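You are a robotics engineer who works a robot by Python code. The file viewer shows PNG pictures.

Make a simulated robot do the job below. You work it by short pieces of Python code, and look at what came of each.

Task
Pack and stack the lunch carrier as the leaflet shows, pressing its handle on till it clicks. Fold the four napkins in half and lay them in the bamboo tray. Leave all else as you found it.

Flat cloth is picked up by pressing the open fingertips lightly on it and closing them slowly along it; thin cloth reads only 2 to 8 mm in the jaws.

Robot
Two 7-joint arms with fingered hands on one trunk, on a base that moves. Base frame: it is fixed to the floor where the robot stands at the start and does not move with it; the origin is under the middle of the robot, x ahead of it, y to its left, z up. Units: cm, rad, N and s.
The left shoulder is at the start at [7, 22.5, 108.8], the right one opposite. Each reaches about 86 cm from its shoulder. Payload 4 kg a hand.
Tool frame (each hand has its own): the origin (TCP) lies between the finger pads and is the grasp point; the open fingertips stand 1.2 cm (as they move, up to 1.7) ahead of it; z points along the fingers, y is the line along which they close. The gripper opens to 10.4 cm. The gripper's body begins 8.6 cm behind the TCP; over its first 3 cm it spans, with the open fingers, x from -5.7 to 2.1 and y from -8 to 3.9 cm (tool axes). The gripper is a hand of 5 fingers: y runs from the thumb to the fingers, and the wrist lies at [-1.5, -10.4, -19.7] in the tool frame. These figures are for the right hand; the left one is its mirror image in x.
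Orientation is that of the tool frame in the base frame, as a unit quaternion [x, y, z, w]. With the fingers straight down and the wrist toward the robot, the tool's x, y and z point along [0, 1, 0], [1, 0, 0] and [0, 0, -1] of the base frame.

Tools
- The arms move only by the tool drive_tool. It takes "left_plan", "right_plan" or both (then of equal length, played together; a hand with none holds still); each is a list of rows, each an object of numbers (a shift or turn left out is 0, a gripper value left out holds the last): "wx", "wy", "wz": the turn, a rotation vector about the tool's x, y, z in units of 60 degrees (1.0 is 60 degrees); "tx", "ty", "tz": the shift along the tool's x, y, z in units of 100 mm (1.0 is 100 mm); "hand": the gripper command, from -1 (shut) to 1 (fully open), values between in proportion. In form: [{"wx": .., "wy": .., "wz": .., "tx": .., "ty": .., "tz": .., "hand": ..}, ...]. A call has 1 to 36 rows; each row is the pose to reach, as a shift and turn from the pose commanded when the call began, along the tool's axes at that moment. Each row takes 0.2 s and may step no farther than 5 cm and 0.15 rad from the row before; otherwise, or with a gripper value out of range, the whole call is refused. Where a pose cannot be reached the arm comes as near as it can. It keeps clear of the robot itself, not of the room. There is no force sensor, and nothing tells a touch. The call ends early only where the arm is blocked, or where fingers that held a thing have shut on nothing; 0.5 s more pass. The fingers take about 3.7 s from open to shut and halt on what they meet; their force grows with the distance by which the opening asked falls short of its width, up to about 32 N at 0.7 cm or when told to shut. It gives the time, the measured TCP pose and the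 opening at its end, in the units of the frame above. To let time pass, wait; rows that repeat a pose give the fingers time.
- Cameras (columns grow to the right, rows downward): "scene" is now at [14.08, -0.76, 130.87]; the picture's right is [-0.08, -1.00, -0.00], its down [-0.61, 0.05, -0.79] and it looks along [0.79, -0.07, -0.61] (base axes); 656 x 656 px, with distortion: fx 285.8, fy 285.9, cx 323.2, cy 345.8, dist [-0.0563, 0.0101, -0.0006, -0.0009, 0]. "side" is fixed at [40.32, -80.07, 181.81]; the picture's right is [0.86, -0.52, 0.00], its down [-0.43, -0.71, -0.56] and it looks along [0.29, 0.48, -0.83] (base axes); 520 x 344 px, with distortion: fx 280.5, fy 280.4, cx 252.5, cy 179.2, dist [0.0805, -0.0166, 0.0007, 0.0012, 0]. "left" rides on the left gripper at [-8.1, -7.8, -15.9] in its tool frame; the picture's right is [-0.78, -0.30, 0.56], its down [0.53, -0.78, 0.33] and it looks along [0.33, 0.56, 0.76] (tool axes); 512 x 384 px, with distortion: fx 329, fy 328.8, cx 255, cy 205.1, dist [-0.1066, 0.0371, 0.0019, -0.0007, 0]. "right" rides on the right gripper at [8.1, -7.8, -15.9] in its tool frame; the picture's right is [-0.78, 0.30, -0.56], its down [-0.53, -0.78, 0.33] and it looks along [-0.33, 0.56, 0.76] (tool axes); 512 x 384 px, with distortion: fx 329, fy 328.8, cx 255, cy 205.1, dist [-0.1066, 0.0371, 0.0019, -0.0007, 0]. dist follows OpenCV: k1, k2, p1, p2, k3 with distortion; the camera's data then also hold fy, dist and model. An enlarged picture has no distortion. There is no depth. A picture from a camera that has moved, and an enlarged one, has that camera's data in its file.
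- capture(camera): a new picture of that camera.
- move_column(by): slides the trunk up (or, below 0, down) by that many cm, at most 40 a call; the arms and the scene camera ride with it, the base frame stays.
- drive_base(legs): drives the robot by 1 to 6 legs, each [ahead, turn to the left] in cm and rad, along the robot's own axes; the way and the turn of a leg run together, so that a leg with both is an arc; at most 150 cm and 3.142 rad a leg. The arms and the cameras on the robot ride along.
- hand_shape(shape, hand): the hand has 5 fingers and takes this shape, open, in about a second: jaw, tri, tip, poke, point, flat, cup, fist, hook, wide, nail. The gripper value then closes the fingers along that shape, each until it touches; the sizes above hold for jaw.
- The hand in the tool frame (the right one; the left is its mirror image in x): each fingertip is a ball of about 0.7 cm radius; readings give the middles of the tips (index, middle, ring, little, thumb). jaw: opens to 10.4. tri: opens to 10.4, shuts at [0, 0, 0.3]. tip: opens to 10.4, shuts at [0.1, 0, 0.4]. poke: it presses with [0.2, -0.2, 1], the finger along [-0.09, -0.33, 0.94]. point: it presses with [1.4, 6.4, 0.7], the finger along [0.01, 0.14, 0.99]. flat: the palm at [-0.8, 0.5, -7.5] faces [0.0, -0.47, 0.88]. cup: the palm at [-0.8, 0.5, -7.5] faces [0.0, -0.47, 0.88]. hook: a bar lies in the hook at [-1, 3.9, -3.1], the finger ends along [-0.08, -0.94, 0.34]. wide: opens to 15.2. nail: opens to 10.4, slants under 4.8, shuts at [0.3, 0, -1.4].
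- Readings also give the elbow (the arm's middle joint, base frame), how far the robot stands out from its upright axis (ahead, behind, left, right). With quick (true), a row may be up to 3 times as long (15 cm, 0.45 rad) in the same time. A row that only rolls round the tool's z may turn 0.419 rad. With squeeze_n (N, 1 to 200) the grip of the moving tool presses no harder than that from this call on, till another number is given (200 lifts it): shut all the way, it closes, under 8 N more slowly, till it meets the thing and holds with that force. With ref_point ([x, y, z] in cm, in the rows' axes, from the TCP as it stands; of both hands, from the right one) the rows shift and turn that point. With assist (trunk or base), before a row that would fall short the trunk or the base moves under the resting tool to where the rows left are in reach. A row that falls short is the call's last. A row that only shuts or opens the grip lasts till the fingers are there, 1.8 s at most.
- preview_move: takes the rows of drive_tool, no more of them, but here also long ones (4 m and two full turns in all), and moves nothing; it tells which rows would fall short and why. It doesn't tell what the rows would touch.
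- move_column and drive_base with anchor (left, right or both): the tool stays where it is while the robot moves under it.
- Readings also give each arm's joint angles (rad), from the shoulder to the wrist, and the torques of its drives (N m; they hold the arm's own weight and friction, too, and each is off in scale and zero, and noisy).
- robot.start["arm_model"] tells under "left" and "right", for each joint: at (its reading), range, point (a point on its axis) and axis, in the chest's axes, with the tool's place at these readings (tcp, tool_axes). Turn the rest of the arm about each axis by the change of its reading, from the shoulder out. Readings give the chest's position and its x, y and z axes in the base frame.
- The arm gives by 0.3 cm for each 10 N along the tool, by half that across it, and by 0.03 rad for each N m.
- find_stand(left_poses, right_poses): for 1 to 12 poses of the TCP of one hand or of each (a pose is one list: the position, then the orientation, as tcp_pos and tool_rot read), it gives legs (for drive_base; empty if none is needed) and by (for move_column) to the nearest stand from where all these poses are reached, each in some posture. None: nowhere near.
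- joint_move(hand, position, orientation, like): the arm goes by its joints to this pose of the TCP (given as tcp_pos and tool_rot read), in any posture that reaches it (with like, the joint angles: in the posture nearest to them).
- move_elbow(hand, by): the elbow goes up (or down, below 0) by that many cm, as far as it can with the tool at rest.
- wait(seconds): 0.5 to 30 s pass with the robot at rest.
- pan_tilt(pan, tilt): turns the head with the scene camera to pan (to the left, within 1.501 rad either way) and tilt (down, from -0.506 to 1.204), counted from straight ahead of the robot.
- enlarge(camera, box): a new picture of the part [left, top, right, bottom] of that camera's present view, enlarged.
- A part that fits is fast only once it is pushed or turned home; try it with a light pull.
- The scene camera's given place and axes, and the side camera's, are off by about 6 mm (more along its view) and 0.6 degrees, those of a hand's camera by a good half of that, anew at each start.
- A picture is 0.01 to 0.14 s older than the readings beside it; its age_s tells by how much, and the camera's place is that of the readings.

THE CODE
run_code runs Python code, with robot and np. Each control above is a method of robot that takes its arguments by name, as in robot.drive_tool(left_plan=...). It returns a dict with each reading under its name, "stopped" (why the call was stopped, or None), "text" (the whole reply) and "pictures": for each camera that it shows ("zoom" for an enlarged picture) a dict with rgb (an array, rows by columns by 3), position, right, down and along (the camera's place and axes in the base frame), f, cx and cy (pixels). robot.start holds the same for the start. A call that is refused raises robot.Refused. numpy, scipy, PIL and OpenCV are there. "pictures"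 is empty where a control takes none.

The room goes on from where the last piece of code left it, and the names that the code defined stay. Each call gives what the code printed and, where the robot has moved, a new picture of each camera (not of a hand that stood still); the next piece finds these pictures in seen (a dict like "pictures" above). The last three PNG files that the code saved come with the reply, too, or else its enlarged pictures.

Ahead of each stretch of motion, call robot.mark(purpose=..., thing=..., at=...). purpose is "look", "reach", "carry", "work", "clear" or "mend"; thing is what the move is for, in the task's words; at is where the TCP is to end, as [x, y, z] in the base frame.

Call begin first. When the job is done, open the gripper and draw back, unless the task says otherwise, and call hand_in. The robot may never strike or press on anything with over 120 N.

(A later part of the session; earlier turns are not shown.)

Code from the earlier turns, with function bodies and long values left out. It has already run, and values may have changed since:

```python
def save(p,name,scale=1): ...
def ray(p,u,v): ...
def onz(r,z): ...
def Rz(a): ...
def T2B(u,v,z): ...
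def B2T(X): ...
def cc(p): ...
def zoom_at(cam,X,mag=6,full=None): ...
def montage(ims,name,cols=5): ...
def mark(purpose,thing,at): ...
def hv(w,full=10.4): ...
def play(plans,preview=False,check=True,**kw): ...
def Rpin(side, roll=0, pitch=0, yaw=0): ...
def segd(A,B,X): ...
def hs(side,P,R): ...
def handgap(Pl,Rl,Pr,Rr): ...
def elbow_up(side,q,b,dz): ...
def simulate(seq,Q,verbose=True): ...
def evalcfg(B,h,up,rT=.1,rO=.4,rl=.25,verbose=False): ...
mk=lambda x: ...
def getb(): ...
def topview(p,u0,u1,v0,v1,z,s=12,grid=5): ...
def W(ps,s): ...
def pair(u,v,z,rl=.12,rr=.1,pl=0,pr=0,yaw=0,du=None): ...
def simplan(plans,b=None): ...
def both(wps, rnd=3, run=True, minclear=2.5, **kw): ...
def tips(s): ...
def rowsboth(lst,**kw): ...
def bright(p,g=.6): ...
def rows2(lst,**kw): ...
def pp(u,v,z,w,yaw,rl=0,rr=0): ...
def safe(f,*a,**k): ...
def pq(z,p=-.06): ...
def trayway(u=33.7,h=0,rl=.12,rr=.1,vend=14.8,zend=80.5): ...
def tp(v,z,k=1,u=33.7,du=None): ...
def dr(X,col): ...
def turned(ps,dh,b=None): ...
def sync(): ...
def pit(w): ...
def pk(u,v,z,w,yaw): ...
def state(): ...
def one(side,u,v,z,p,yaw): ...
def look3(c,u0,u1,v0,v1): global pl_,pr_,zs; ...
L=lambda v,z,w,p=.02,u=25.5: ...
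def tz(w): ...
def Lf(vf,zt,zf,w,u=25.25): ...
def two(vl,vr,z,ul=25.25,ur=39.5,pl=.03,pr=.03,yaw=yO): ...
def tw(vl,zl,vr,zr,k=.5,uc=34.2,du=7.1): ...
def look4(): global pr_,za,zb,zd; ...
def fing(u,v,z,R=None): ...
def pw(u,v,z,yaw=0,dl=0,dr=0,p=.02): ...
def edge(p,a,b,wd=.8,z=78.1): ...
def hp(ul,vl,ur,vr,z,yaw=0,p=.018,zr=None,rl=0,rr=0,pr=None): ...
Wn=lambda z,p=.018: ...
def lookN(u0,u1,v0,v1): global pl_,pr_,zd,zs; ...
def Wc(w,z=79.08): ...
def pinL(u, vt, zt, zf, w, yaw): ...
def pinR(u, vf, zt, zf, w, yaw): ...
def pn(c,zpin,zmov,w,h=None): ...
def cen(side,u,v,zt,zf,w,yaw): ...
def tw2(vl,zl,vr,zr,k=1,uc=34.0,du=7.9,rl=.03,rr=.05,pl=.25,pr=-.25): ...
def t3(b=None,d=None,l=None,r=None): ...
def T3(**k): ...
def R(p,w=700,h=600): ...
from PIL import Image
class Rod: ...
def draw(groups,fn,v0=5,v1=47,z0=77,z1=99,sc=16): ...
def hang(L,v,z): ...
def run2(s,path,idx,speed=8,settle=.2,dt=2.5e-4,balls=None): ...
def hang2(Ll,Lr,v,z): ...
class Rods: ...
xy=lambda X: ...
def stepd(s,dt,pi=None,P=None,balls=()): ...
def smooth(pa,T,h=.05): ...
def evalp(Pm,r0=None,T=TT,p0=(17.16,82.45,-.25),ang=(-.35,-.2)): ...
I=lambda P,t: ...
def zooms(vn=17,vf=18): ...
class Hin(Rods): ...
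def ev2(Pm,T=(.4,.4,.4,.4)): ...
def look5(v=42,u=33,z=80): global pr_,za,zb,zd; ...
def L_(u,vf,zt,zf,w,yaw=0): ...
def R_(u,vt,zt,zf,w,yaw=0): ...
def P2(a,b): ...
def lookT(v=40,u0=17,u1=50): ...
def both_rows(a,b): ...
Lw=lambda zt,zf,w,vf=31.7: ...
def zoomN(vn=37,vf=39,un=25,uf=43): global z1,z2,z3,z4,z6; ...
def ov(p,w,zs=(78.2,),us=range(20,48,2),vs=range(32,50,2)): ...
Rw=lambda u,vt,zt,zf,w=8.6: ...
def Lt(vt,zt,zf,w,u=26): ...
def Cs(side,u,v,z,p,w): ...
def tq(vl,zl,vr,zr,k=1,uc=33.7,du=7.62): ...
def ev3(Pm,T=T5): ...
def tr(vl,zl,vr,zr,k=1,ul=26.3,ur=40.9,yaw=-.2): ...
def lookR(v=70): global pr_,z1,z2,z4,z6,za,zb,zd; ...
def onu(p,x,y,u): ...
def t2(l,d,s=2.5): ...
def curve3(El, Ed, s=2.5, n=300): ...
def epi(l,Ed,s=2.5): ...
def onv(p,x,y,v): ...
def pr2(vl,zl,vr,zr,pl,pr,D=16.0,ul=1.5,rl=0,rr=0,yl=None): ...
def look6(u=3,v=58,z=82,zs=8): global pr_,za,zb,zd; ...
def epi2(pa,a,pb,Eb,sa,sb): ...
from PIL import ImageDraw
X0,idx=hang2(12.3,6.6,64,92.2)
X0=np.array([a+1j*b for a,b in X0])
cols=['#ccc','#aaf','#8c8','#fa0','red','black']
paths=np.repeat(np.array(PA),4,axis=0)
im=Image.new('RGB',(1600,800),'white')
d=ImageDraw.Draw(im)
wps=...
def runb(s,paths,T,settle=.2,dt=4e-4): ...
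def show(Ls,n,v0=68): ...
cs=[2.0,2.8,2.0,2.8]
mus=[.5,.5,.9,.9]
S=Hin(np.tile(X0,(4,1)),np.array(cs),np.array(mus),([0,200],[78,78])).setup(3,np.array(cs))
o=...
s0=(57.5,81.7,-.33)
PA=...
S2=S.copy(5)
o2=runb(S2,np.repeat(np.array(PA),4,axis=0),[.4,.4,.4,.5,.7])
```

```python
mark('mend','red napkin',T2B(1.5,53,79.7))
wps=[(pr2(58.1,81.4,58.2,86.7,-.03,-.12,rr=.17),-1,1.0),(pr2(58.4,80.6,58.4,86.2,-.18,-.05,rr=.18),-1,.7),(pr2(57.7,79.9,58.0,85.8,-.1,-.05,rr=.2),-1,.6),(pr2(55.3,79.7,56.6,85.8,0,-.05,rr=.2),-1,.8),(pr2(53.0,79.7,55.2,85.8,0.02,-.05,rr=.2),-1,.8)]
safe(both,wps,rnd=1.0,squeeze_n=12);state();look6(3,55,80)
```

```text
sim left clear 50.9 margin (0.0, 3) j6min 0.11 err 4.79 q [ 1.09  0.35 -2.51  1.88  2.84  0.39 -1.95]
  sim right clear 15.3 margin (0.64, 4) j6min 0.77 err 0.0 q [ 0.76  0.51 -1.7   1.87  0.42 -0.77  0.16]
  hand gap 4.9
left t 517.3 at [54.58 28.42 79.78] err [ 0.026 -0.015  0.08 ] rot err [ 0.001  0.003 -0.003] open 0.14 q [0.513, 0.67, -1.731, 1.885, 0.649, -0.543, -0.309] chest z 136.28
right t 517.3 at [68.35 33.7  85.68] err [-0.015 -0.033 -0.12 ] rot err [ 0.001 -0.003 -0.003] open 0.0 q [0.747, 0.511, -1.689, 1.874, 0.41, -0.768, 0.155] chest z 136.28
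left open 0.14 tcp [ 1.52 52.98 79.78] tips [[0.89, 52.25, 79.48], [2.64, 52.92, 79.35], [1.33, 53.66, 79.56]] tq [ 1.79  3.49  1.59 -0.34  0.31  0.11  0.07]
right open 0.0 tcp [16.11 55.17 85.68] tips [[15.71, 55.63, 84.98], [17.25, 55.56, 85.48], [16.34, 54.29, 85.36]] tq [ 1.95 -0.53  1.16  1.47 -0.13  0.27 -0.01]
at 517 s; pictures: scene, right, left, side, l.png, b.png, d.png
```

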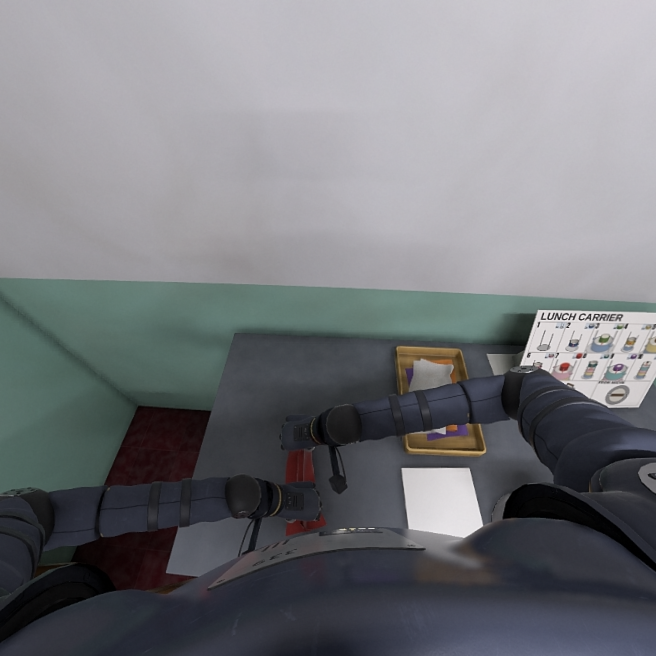

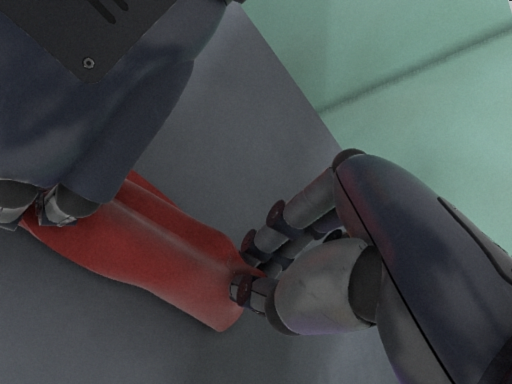

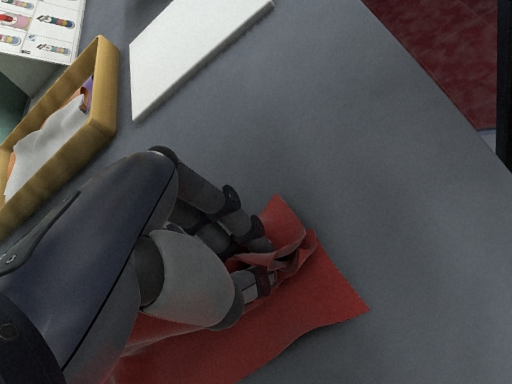

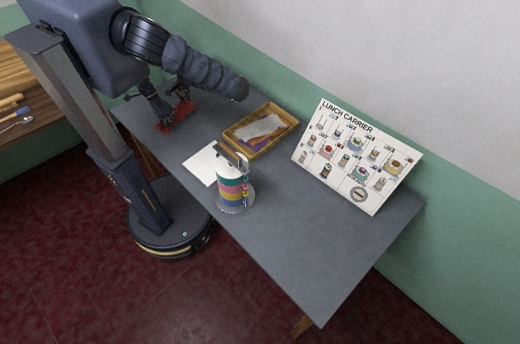

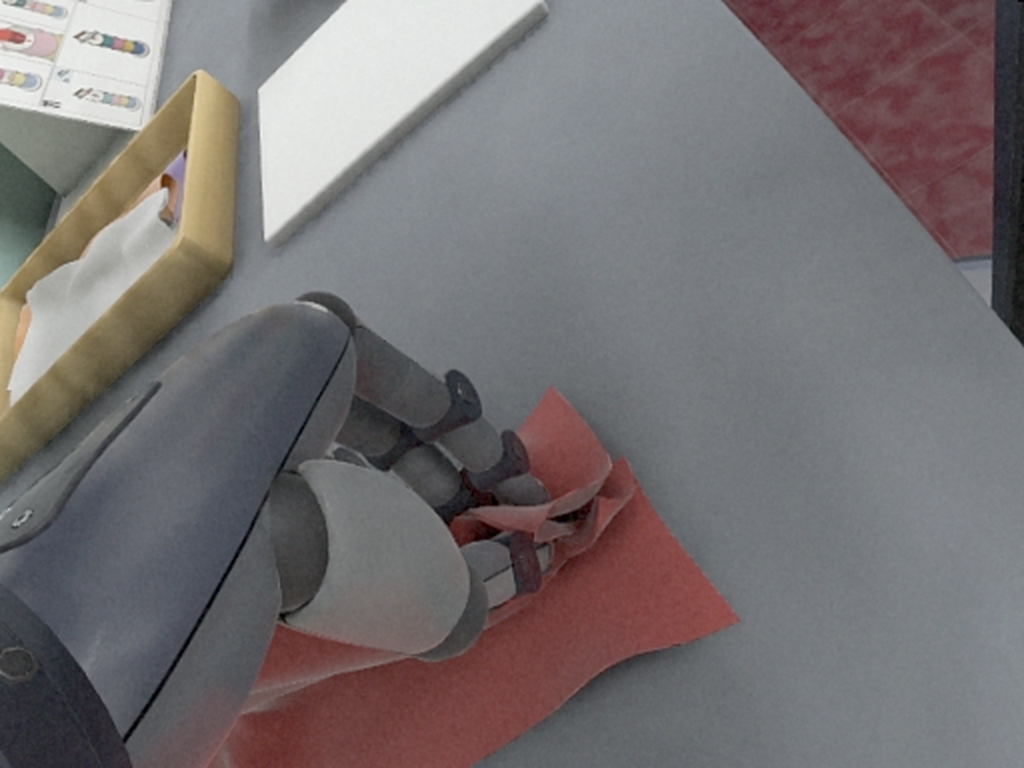

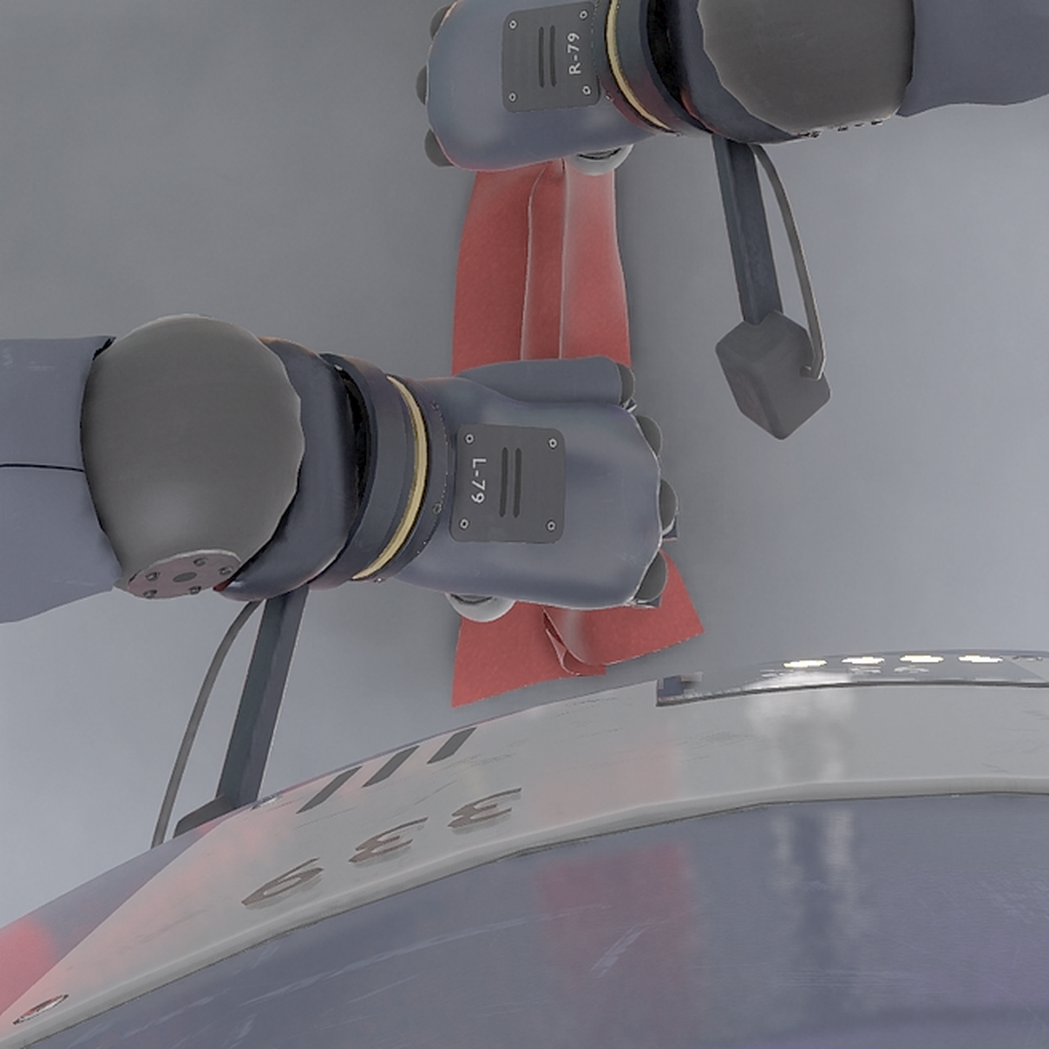

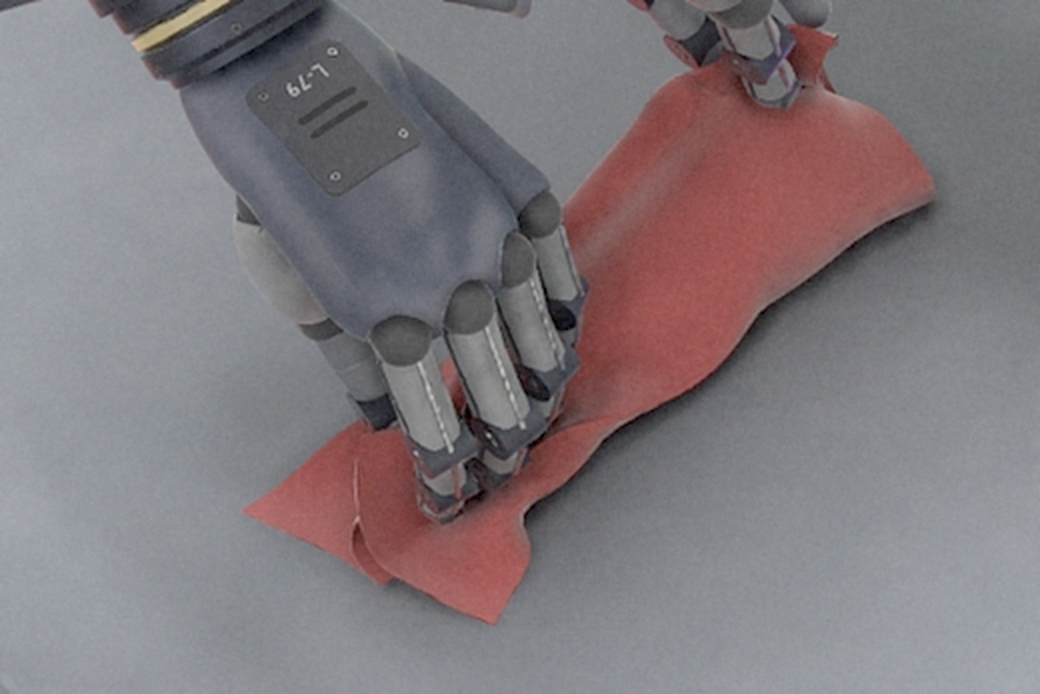

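```python
zl=zoom_at('left',T2B(0,53.2,79.3),3.0);zd=zoom_at('side',T2B(-0.5,53,79.5),16);zb=zoom_at('scene',T2B(3,53,80),6)
save(bright(zl),'l.png',2.5);save(bright(zd),'d.png',2.5);save(bright(zb),'b.png',1.6)
```

```text
at 517 s; pictures: l.png, d.png, b.png
```

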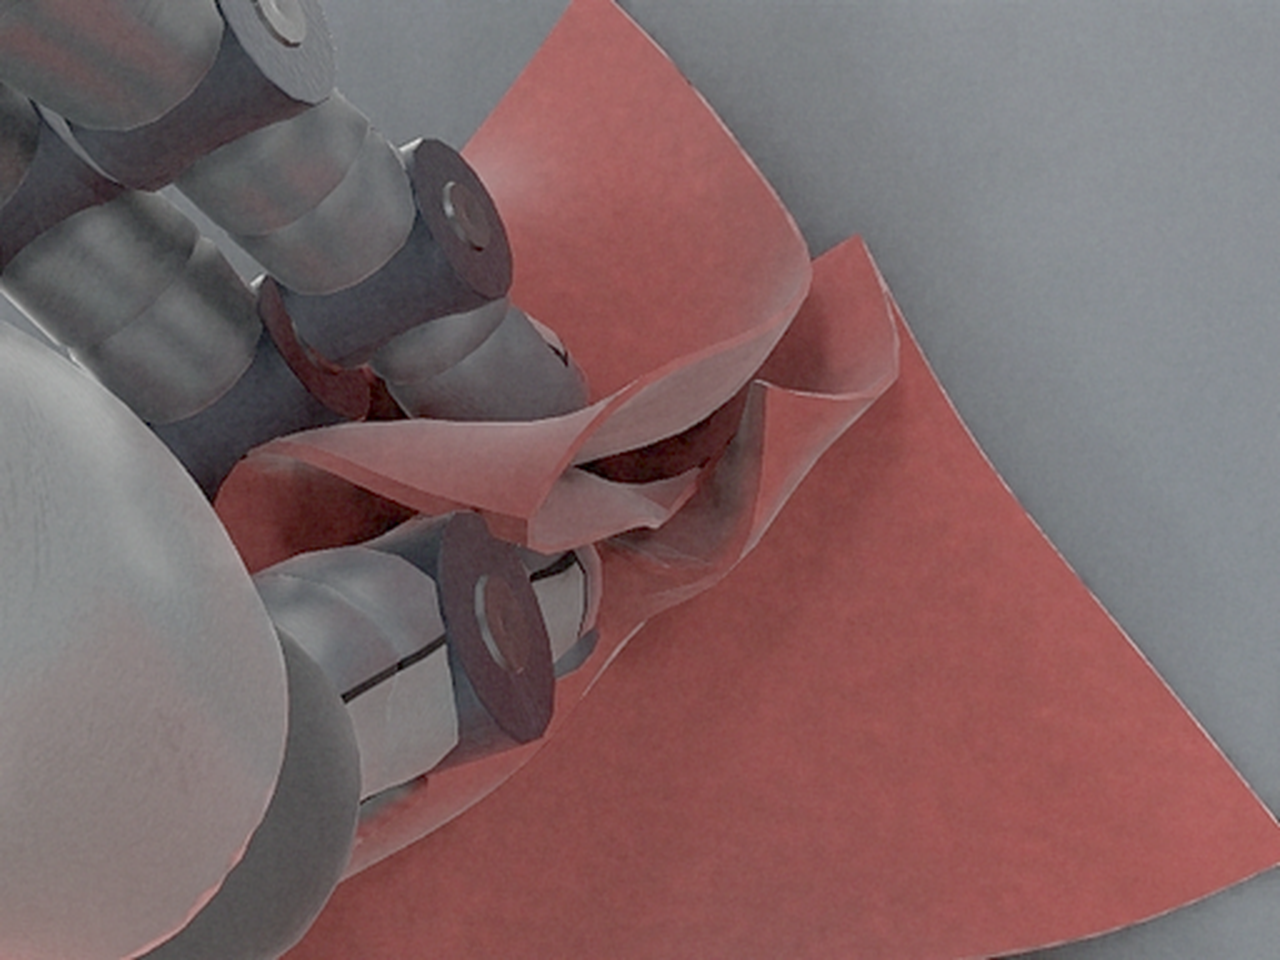

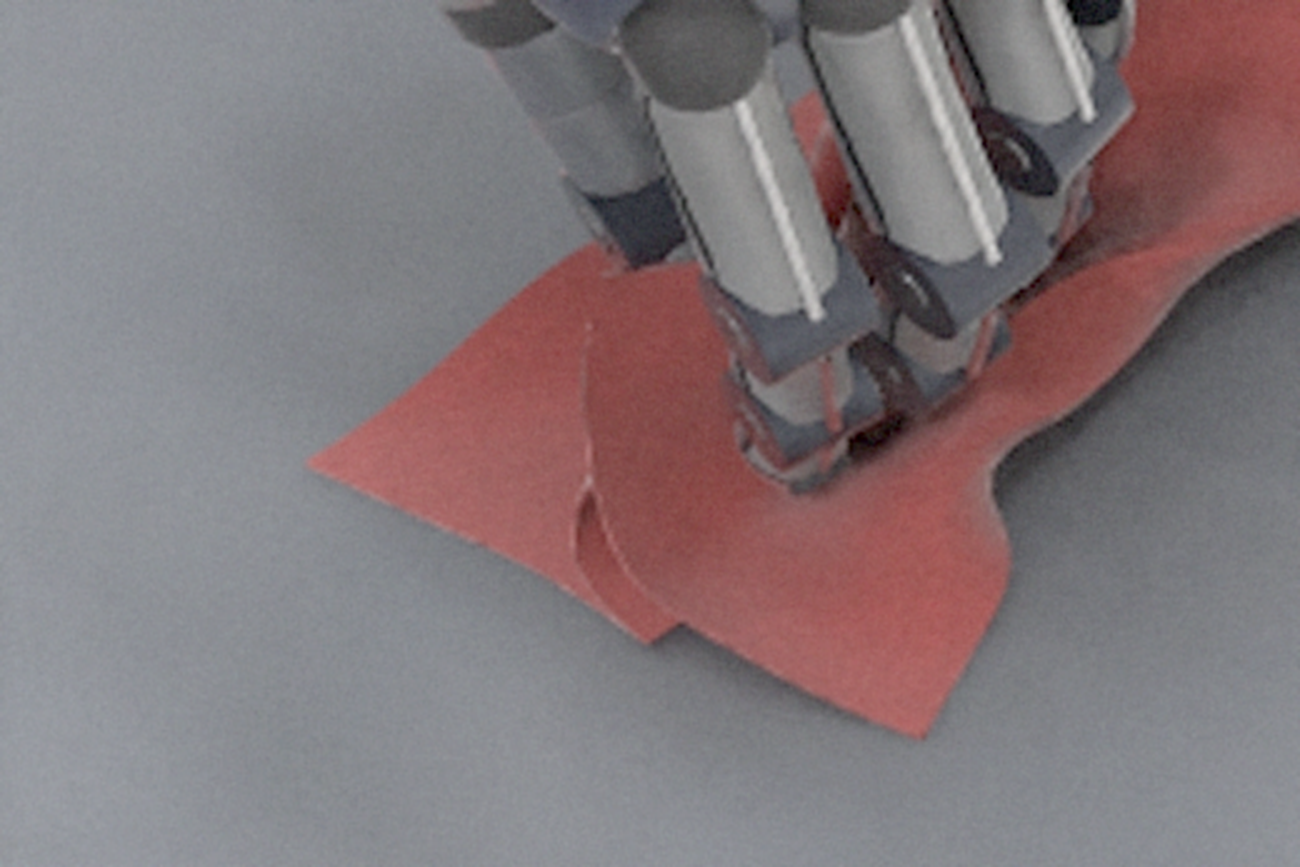

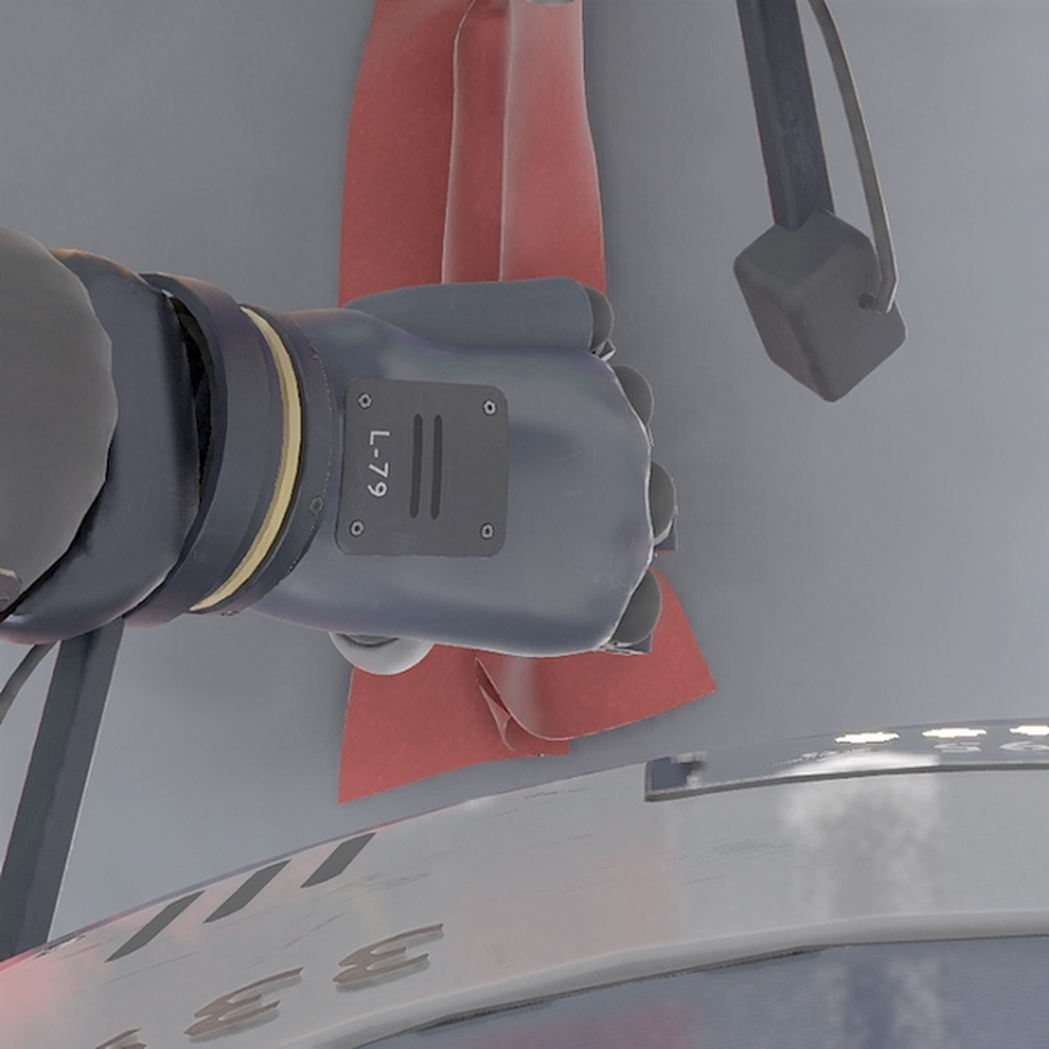

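```python
f=lambda x,y,z=78.15:B2T(onz(ray(cc(zd),x/2.5,y/2.5),z)).round(2)
print('short corner',f(922,738),'valley',f(652,643),'long corner',f(306,464),f(520,293),f(595,245))
print('short edge',f(1008,570),f(995,470,78.6),f(1110,375,78.6))
g=lambda x,y,z=78.15:B2T(onz(ray(cc(zb),x/1.6,y/1.6),z)).round(2)
print(g(717,688),g(660,568),g(570,752),g(339,803),g(350,668),g(340,300),g(352,100))
h=lambda x,y,z=78.15:B2T(onz(ray(cc(zl),x/2.5,y/2.5),z)).round(2)
print(h(858,237),h(1280,840),h(1000,955),h(465,150),'crest2',h(640,625,78.8),h(500,785,78.8),h(340,880,79))
```

```text
short corner [-0.45 47.88 78.15] valley [-2.03 51.59 78.15] long corner [-3.53 57.29 78.15] [ 0.14 58.   78.15] [ 1.33 58.07 78.15]
short edge [ 1.97 49.55 78.15] [ 2.67 50.68 78.6 ] [ 4.7  51.07 78.6 ]
[-0.35 47.97 78.15] [ 2.21 49.62 78.15] [-1.96 51.62 78.15] [-3.4  57.33 78.15] [-0.52 57.46 78.15] [ 8.07 58.94 78.15] [13.33 59.33 78.15]
[-2.03 51.64 78.15] [-3.37 57.19 78.15] [-1.18 57.26 78.15] [ 1.28 48.98 78.15] crest2 [ 0.56 54.15 78.8 ] [ 2.14 54.88 78.8 ] [ 3.7  55.14 79.  ]
at 517 s; pictures: none, as the robot has not moved
```

```python
mark('mend','red napkin',T2B(0,55.8,79.2))
def F_(u,vf,zt,zf,w,yaw):   # left hand, placed by its fingers
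    p=(zf-zt+.41-tz(w))/(w+1.5);Z=zf+.41-p*(w/2+.72)
    return (np.array([u,vf,Z])+Rz(yaw)@np.array([0,w/2+.72,0]),Rpin('left',0,p,yaw))
Y=.09
seq=[(F_(1.55,52.0,79.5,79.5,.9,Y),.9),(F_(1.4,51.6,79.7,79.7,1.7,Y),1.7),(F_(1.2,51.2,79.9,79.9,2.5,Y),2.5),(F_(1.0,50.7,79.9,79.9,3.3,Y),3.3),(F_(.8,50.3,79.8,79.8,4.1,Y),4.1),(F_(.6,49.95,79.5,79.5,4.8,Y),4.8),(F_(.6,49.9,79.1,79.0,4.8,Y),4.8),(F_(.6,49.9,78.8,78.65,4.8,Y),4.8),(F_(.6,49.9,78.6,78.42,4.8,Y),4.8),(F_(.6,49.9,78.6,78.42,4.8,Y),4.8)]
for w in np.linspace(4.8,10.2,10)[1:]: seq.append((F_(.6,49.9,78.58,78.42,w,Y),w))
pl={'left':[(*W({'left':p},'left'),hv(w_)) for p,w_ in seq]}
simplan(pl)
safe(play,pl);state();look6(3,55,80)
```

```text
sim left clear 50.4 margin (0.6, 4) j6min 0.48 err 0.0 q [ 0.5   0.74 -1.75  1.89  0.64 -0.49 -0.34]
left t 521.6 at [52.55 30.66 78.96] err [-0.034 -0.102  0.177] rot err [-0.005 -0.004 -0.002] open 9.8 q [0.497, 0.742, -1.751, 1.892, 0.642, -0.483, -0.342] chest z 136.28
left open 9.8 tcp [ 0.02 55.6  78.96] tips [[-0.09, 49.69, 78.71], [1.7, 49.49, 78.77], [-0.64, 61.83, 78.77]] tq [ 2.48  5.45  0.21 -1.65  0.36 -0.4  -0.04]
right open 0.0 tcp [16.12 55.18 85.69] tips [[15.73, 55.63, 84.99], [17.26, 55.57, 85.49], [16.35, 54.3, 85.37]] tq [ 1.63 -0.85  1.07  1.46 -0.18  0.17  0.02]
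at 522 s; pictures: scene, left, side, l.png, b.png, d.png
```

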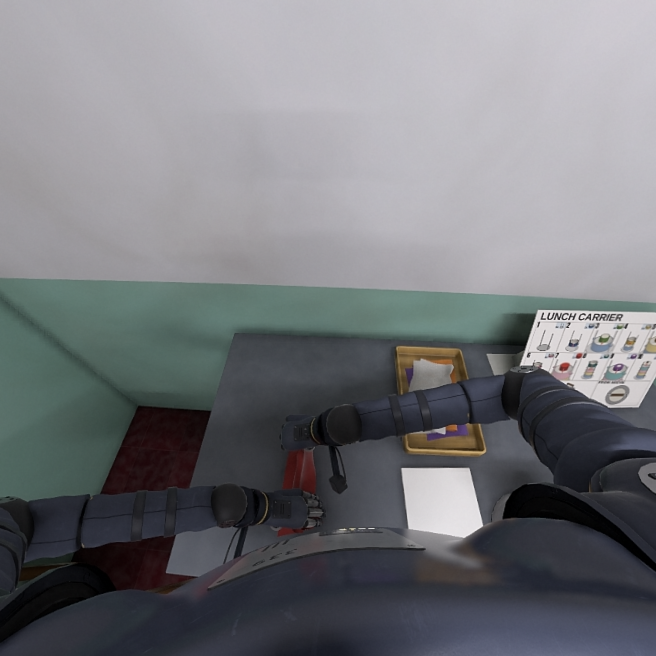

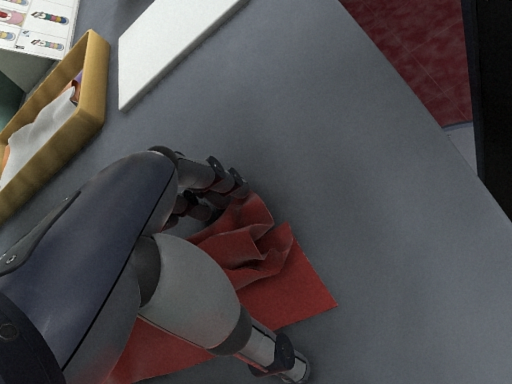

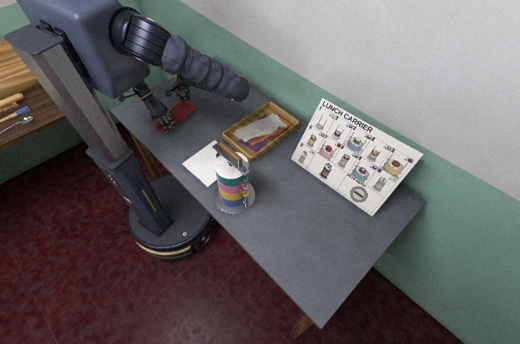

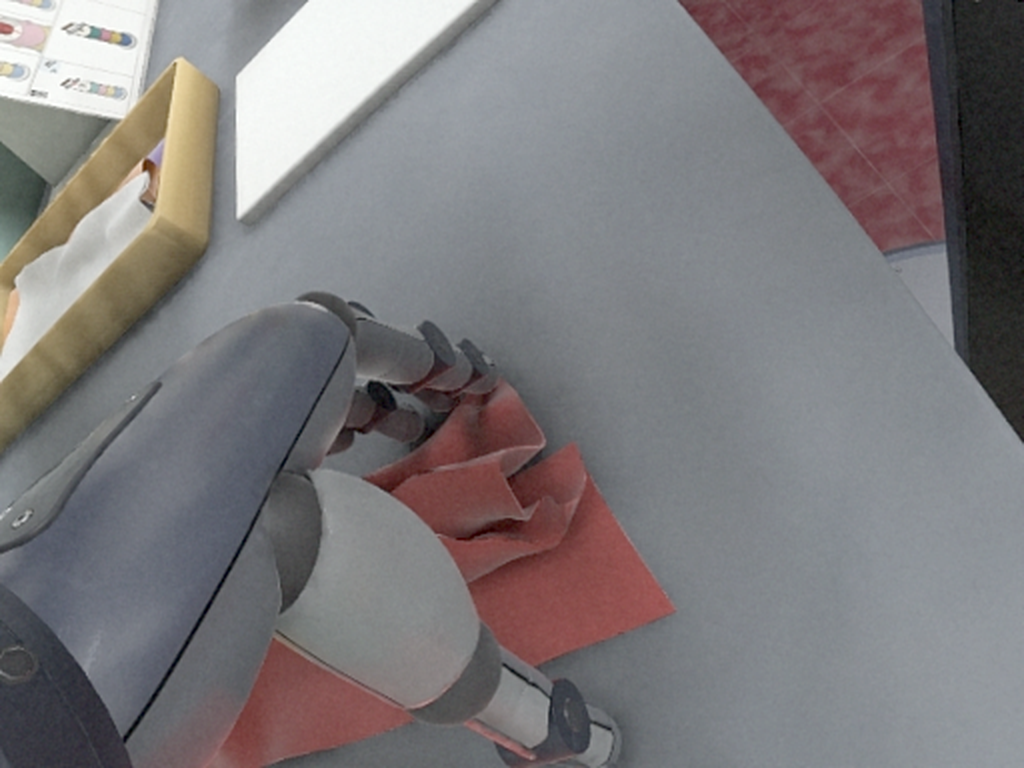

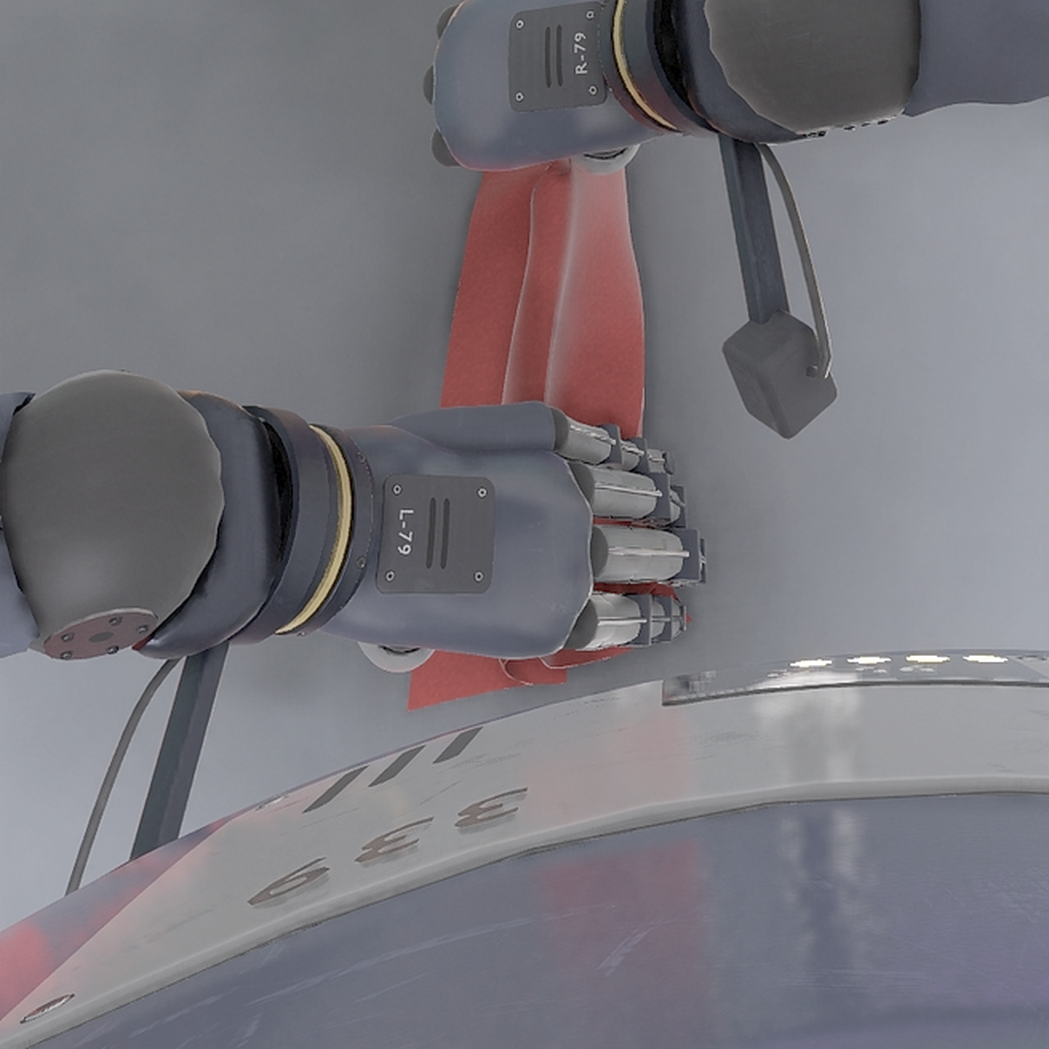

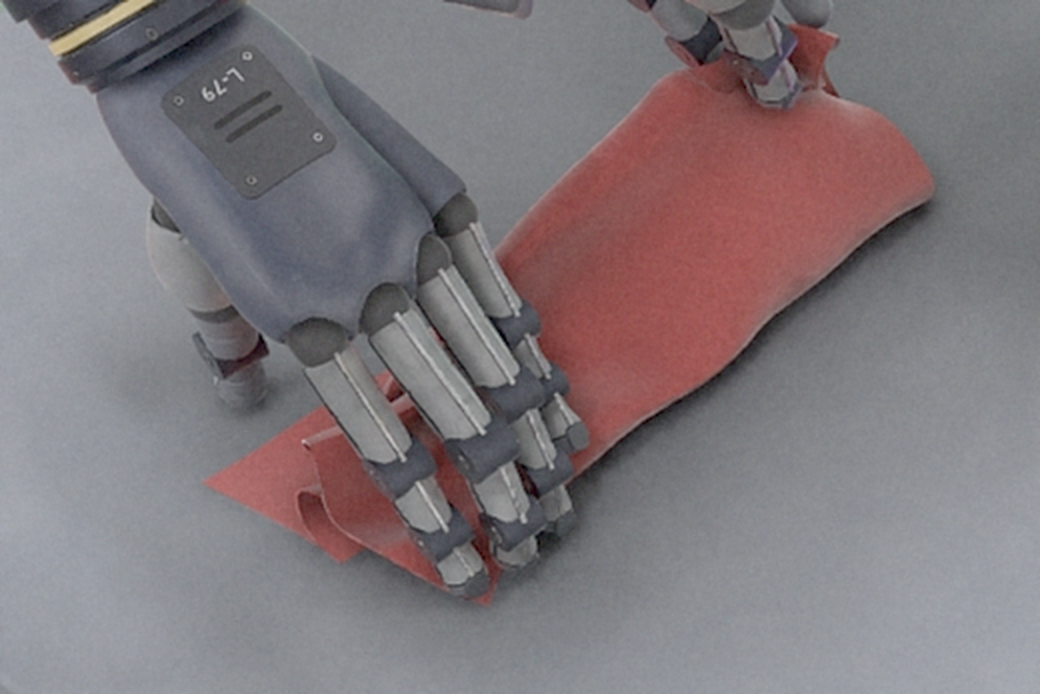

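```python
zl=zoom_at('left',T2B(0,54.5,79.0),2.2);zd=zoom_at('side',T2B(-0.5,54,79.5),14);zb=zoom_at('scene',T2B(3,54,80),6)
save(bright(zl),'l.png',2.5);save(bright(zd),'d.png',2.5)
topview(bright(zl),-6,8,46,64,78.15,s=55,grid=1)[0].save('t.png')
```

```text
at 524 s; pictures: l.png, d.png, t.png
```

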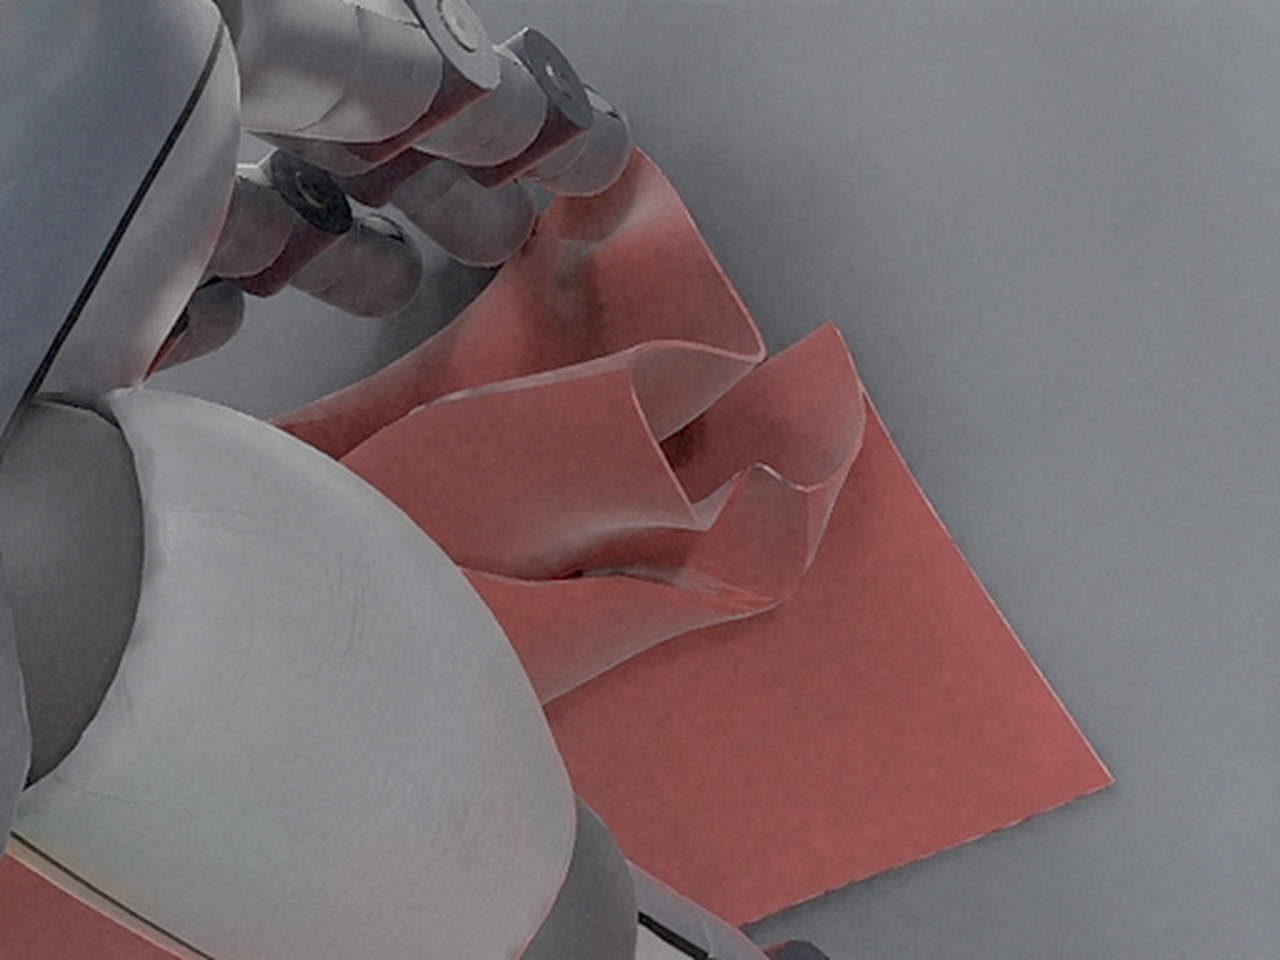

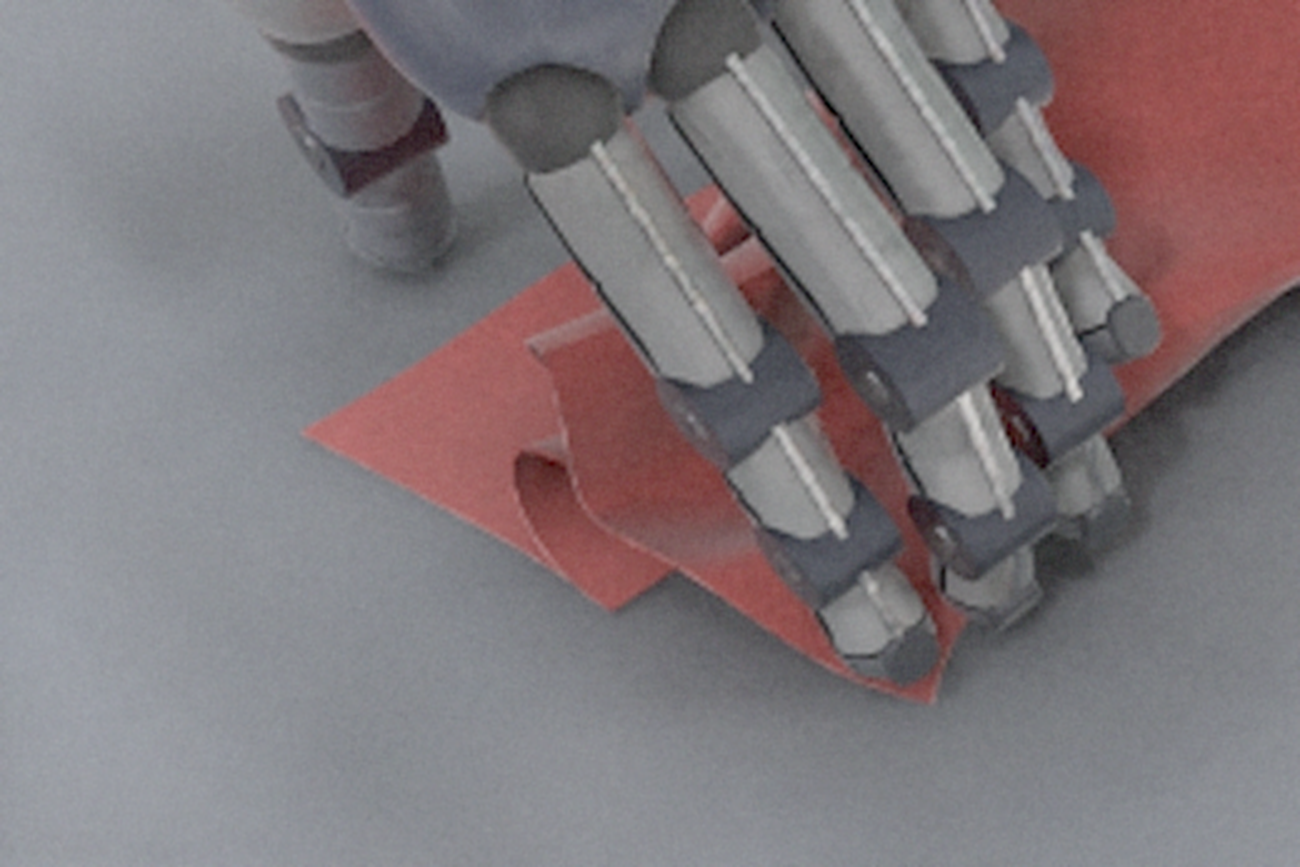

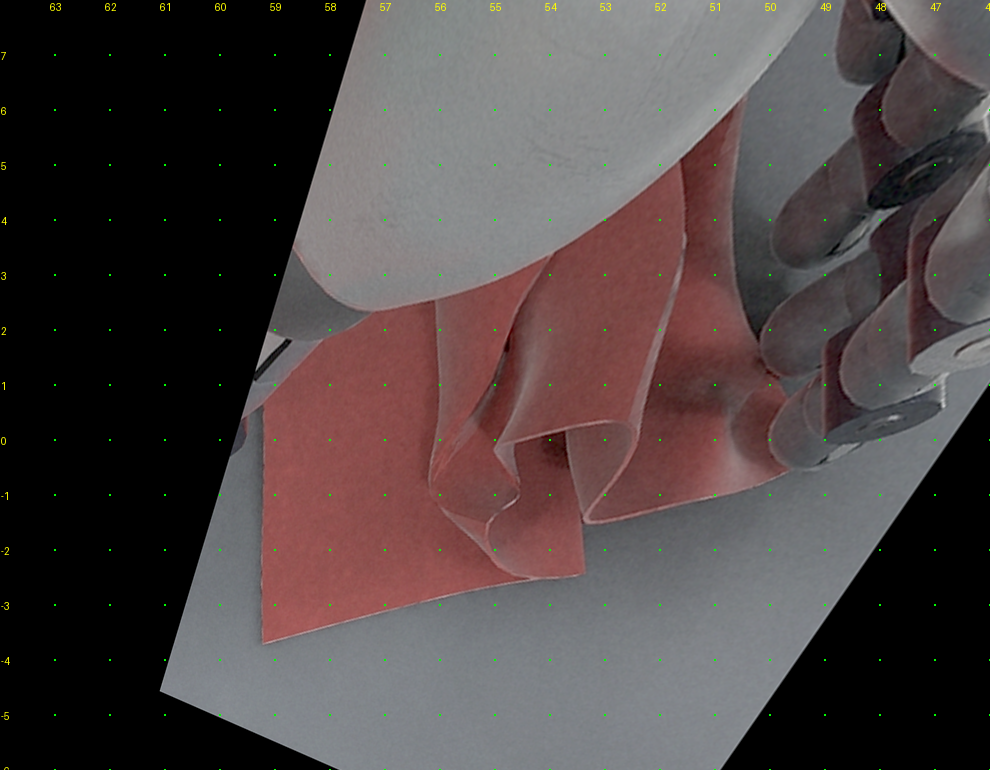

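```python
mark('mend','red napkin',T2B(0.4,56.6,79.0))
seq=[(F_(.6,49.8,79.0,78.9,10.0,Y),10.0)]
for a in np.linspace(0,1,8)[1:]:
    w=10.0-5.5*a;seq.append((F_(.6+.35*a,49.8+1.5*a,79.7-.3*a**4,79.6-.3*a**4,w,Y),w))
for zt,zf in [(79.0,78.95),(78.7,78.68),(78.46,78.48),(78.46,78.48)]: seq.append((F_(.95,51.3,zt,zf,4.5,Y),4.5))
for w in np.linspace(4.5,9.0,10)[1:]: seq.append((F_(.95,51.3,78.44,78.46,w,Y),w))
pl={'left':[(*W({'left':p},'left'),hv(w_)) for p,w_ in seq]}
simplan(pl)
safe(play,pl);state()
def look7(u=0,v=56):
    global zl,zd,zb
    zl=zoom_at('left',T2B(u,v,79.0),1.7);zd=zoom_at('side',T2B(u+3,v,80),10);zb=zoom_at('scene',T2B(u+4,v,80),5)
    save(bright(zl),'l.png',2.5);save(bright(zd),'d.png',2.5)
    montage([topview(bright(p),u-7,u+13,v-12,v+12,78.15,s=32,grid=2)[0] for p in (zl,zb)],'t.png',2)
look7()
```

```text
sim left clear 51.9 margin (0.59, 4) j6min 0.44 err 0.0 q [ 0.53  0.76 -1.78  1.87  0.7  -0.44 -0.38]
left t 529.2 at [52.84 31.57 79.11] err [ 0.034 -0.062  0.362] rot err [-0.001 -0.003 -0.002] open 8.72 q [0.532, 0.761, -1.775, 1.887, 0.696, -0.449, -0.377] chest z 136.29
left open 8.72 tcp [ 0.5  56.43 79.11] tips [[0.24, 52.11, 78.67], [2.0, 52.05, 78.85], [0.01, 61.97, 78.64]] tq [ 0.74  4.19  0.69 -2.51 -0.03 -0.22  0.05]
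right open 0.0 tcp [16.12 55.13 85.7 ] tips [[15.72, 55.58, 85.0], [17.26, 55.52, 85.5], [16.35, 54.25, 85.38]] tq [ 1.11 -0.99  1.15  1.27 -0.19  0.23  0.01]
at 530 s; pictures: scene, left, side, l.png, d.png, t.png
```

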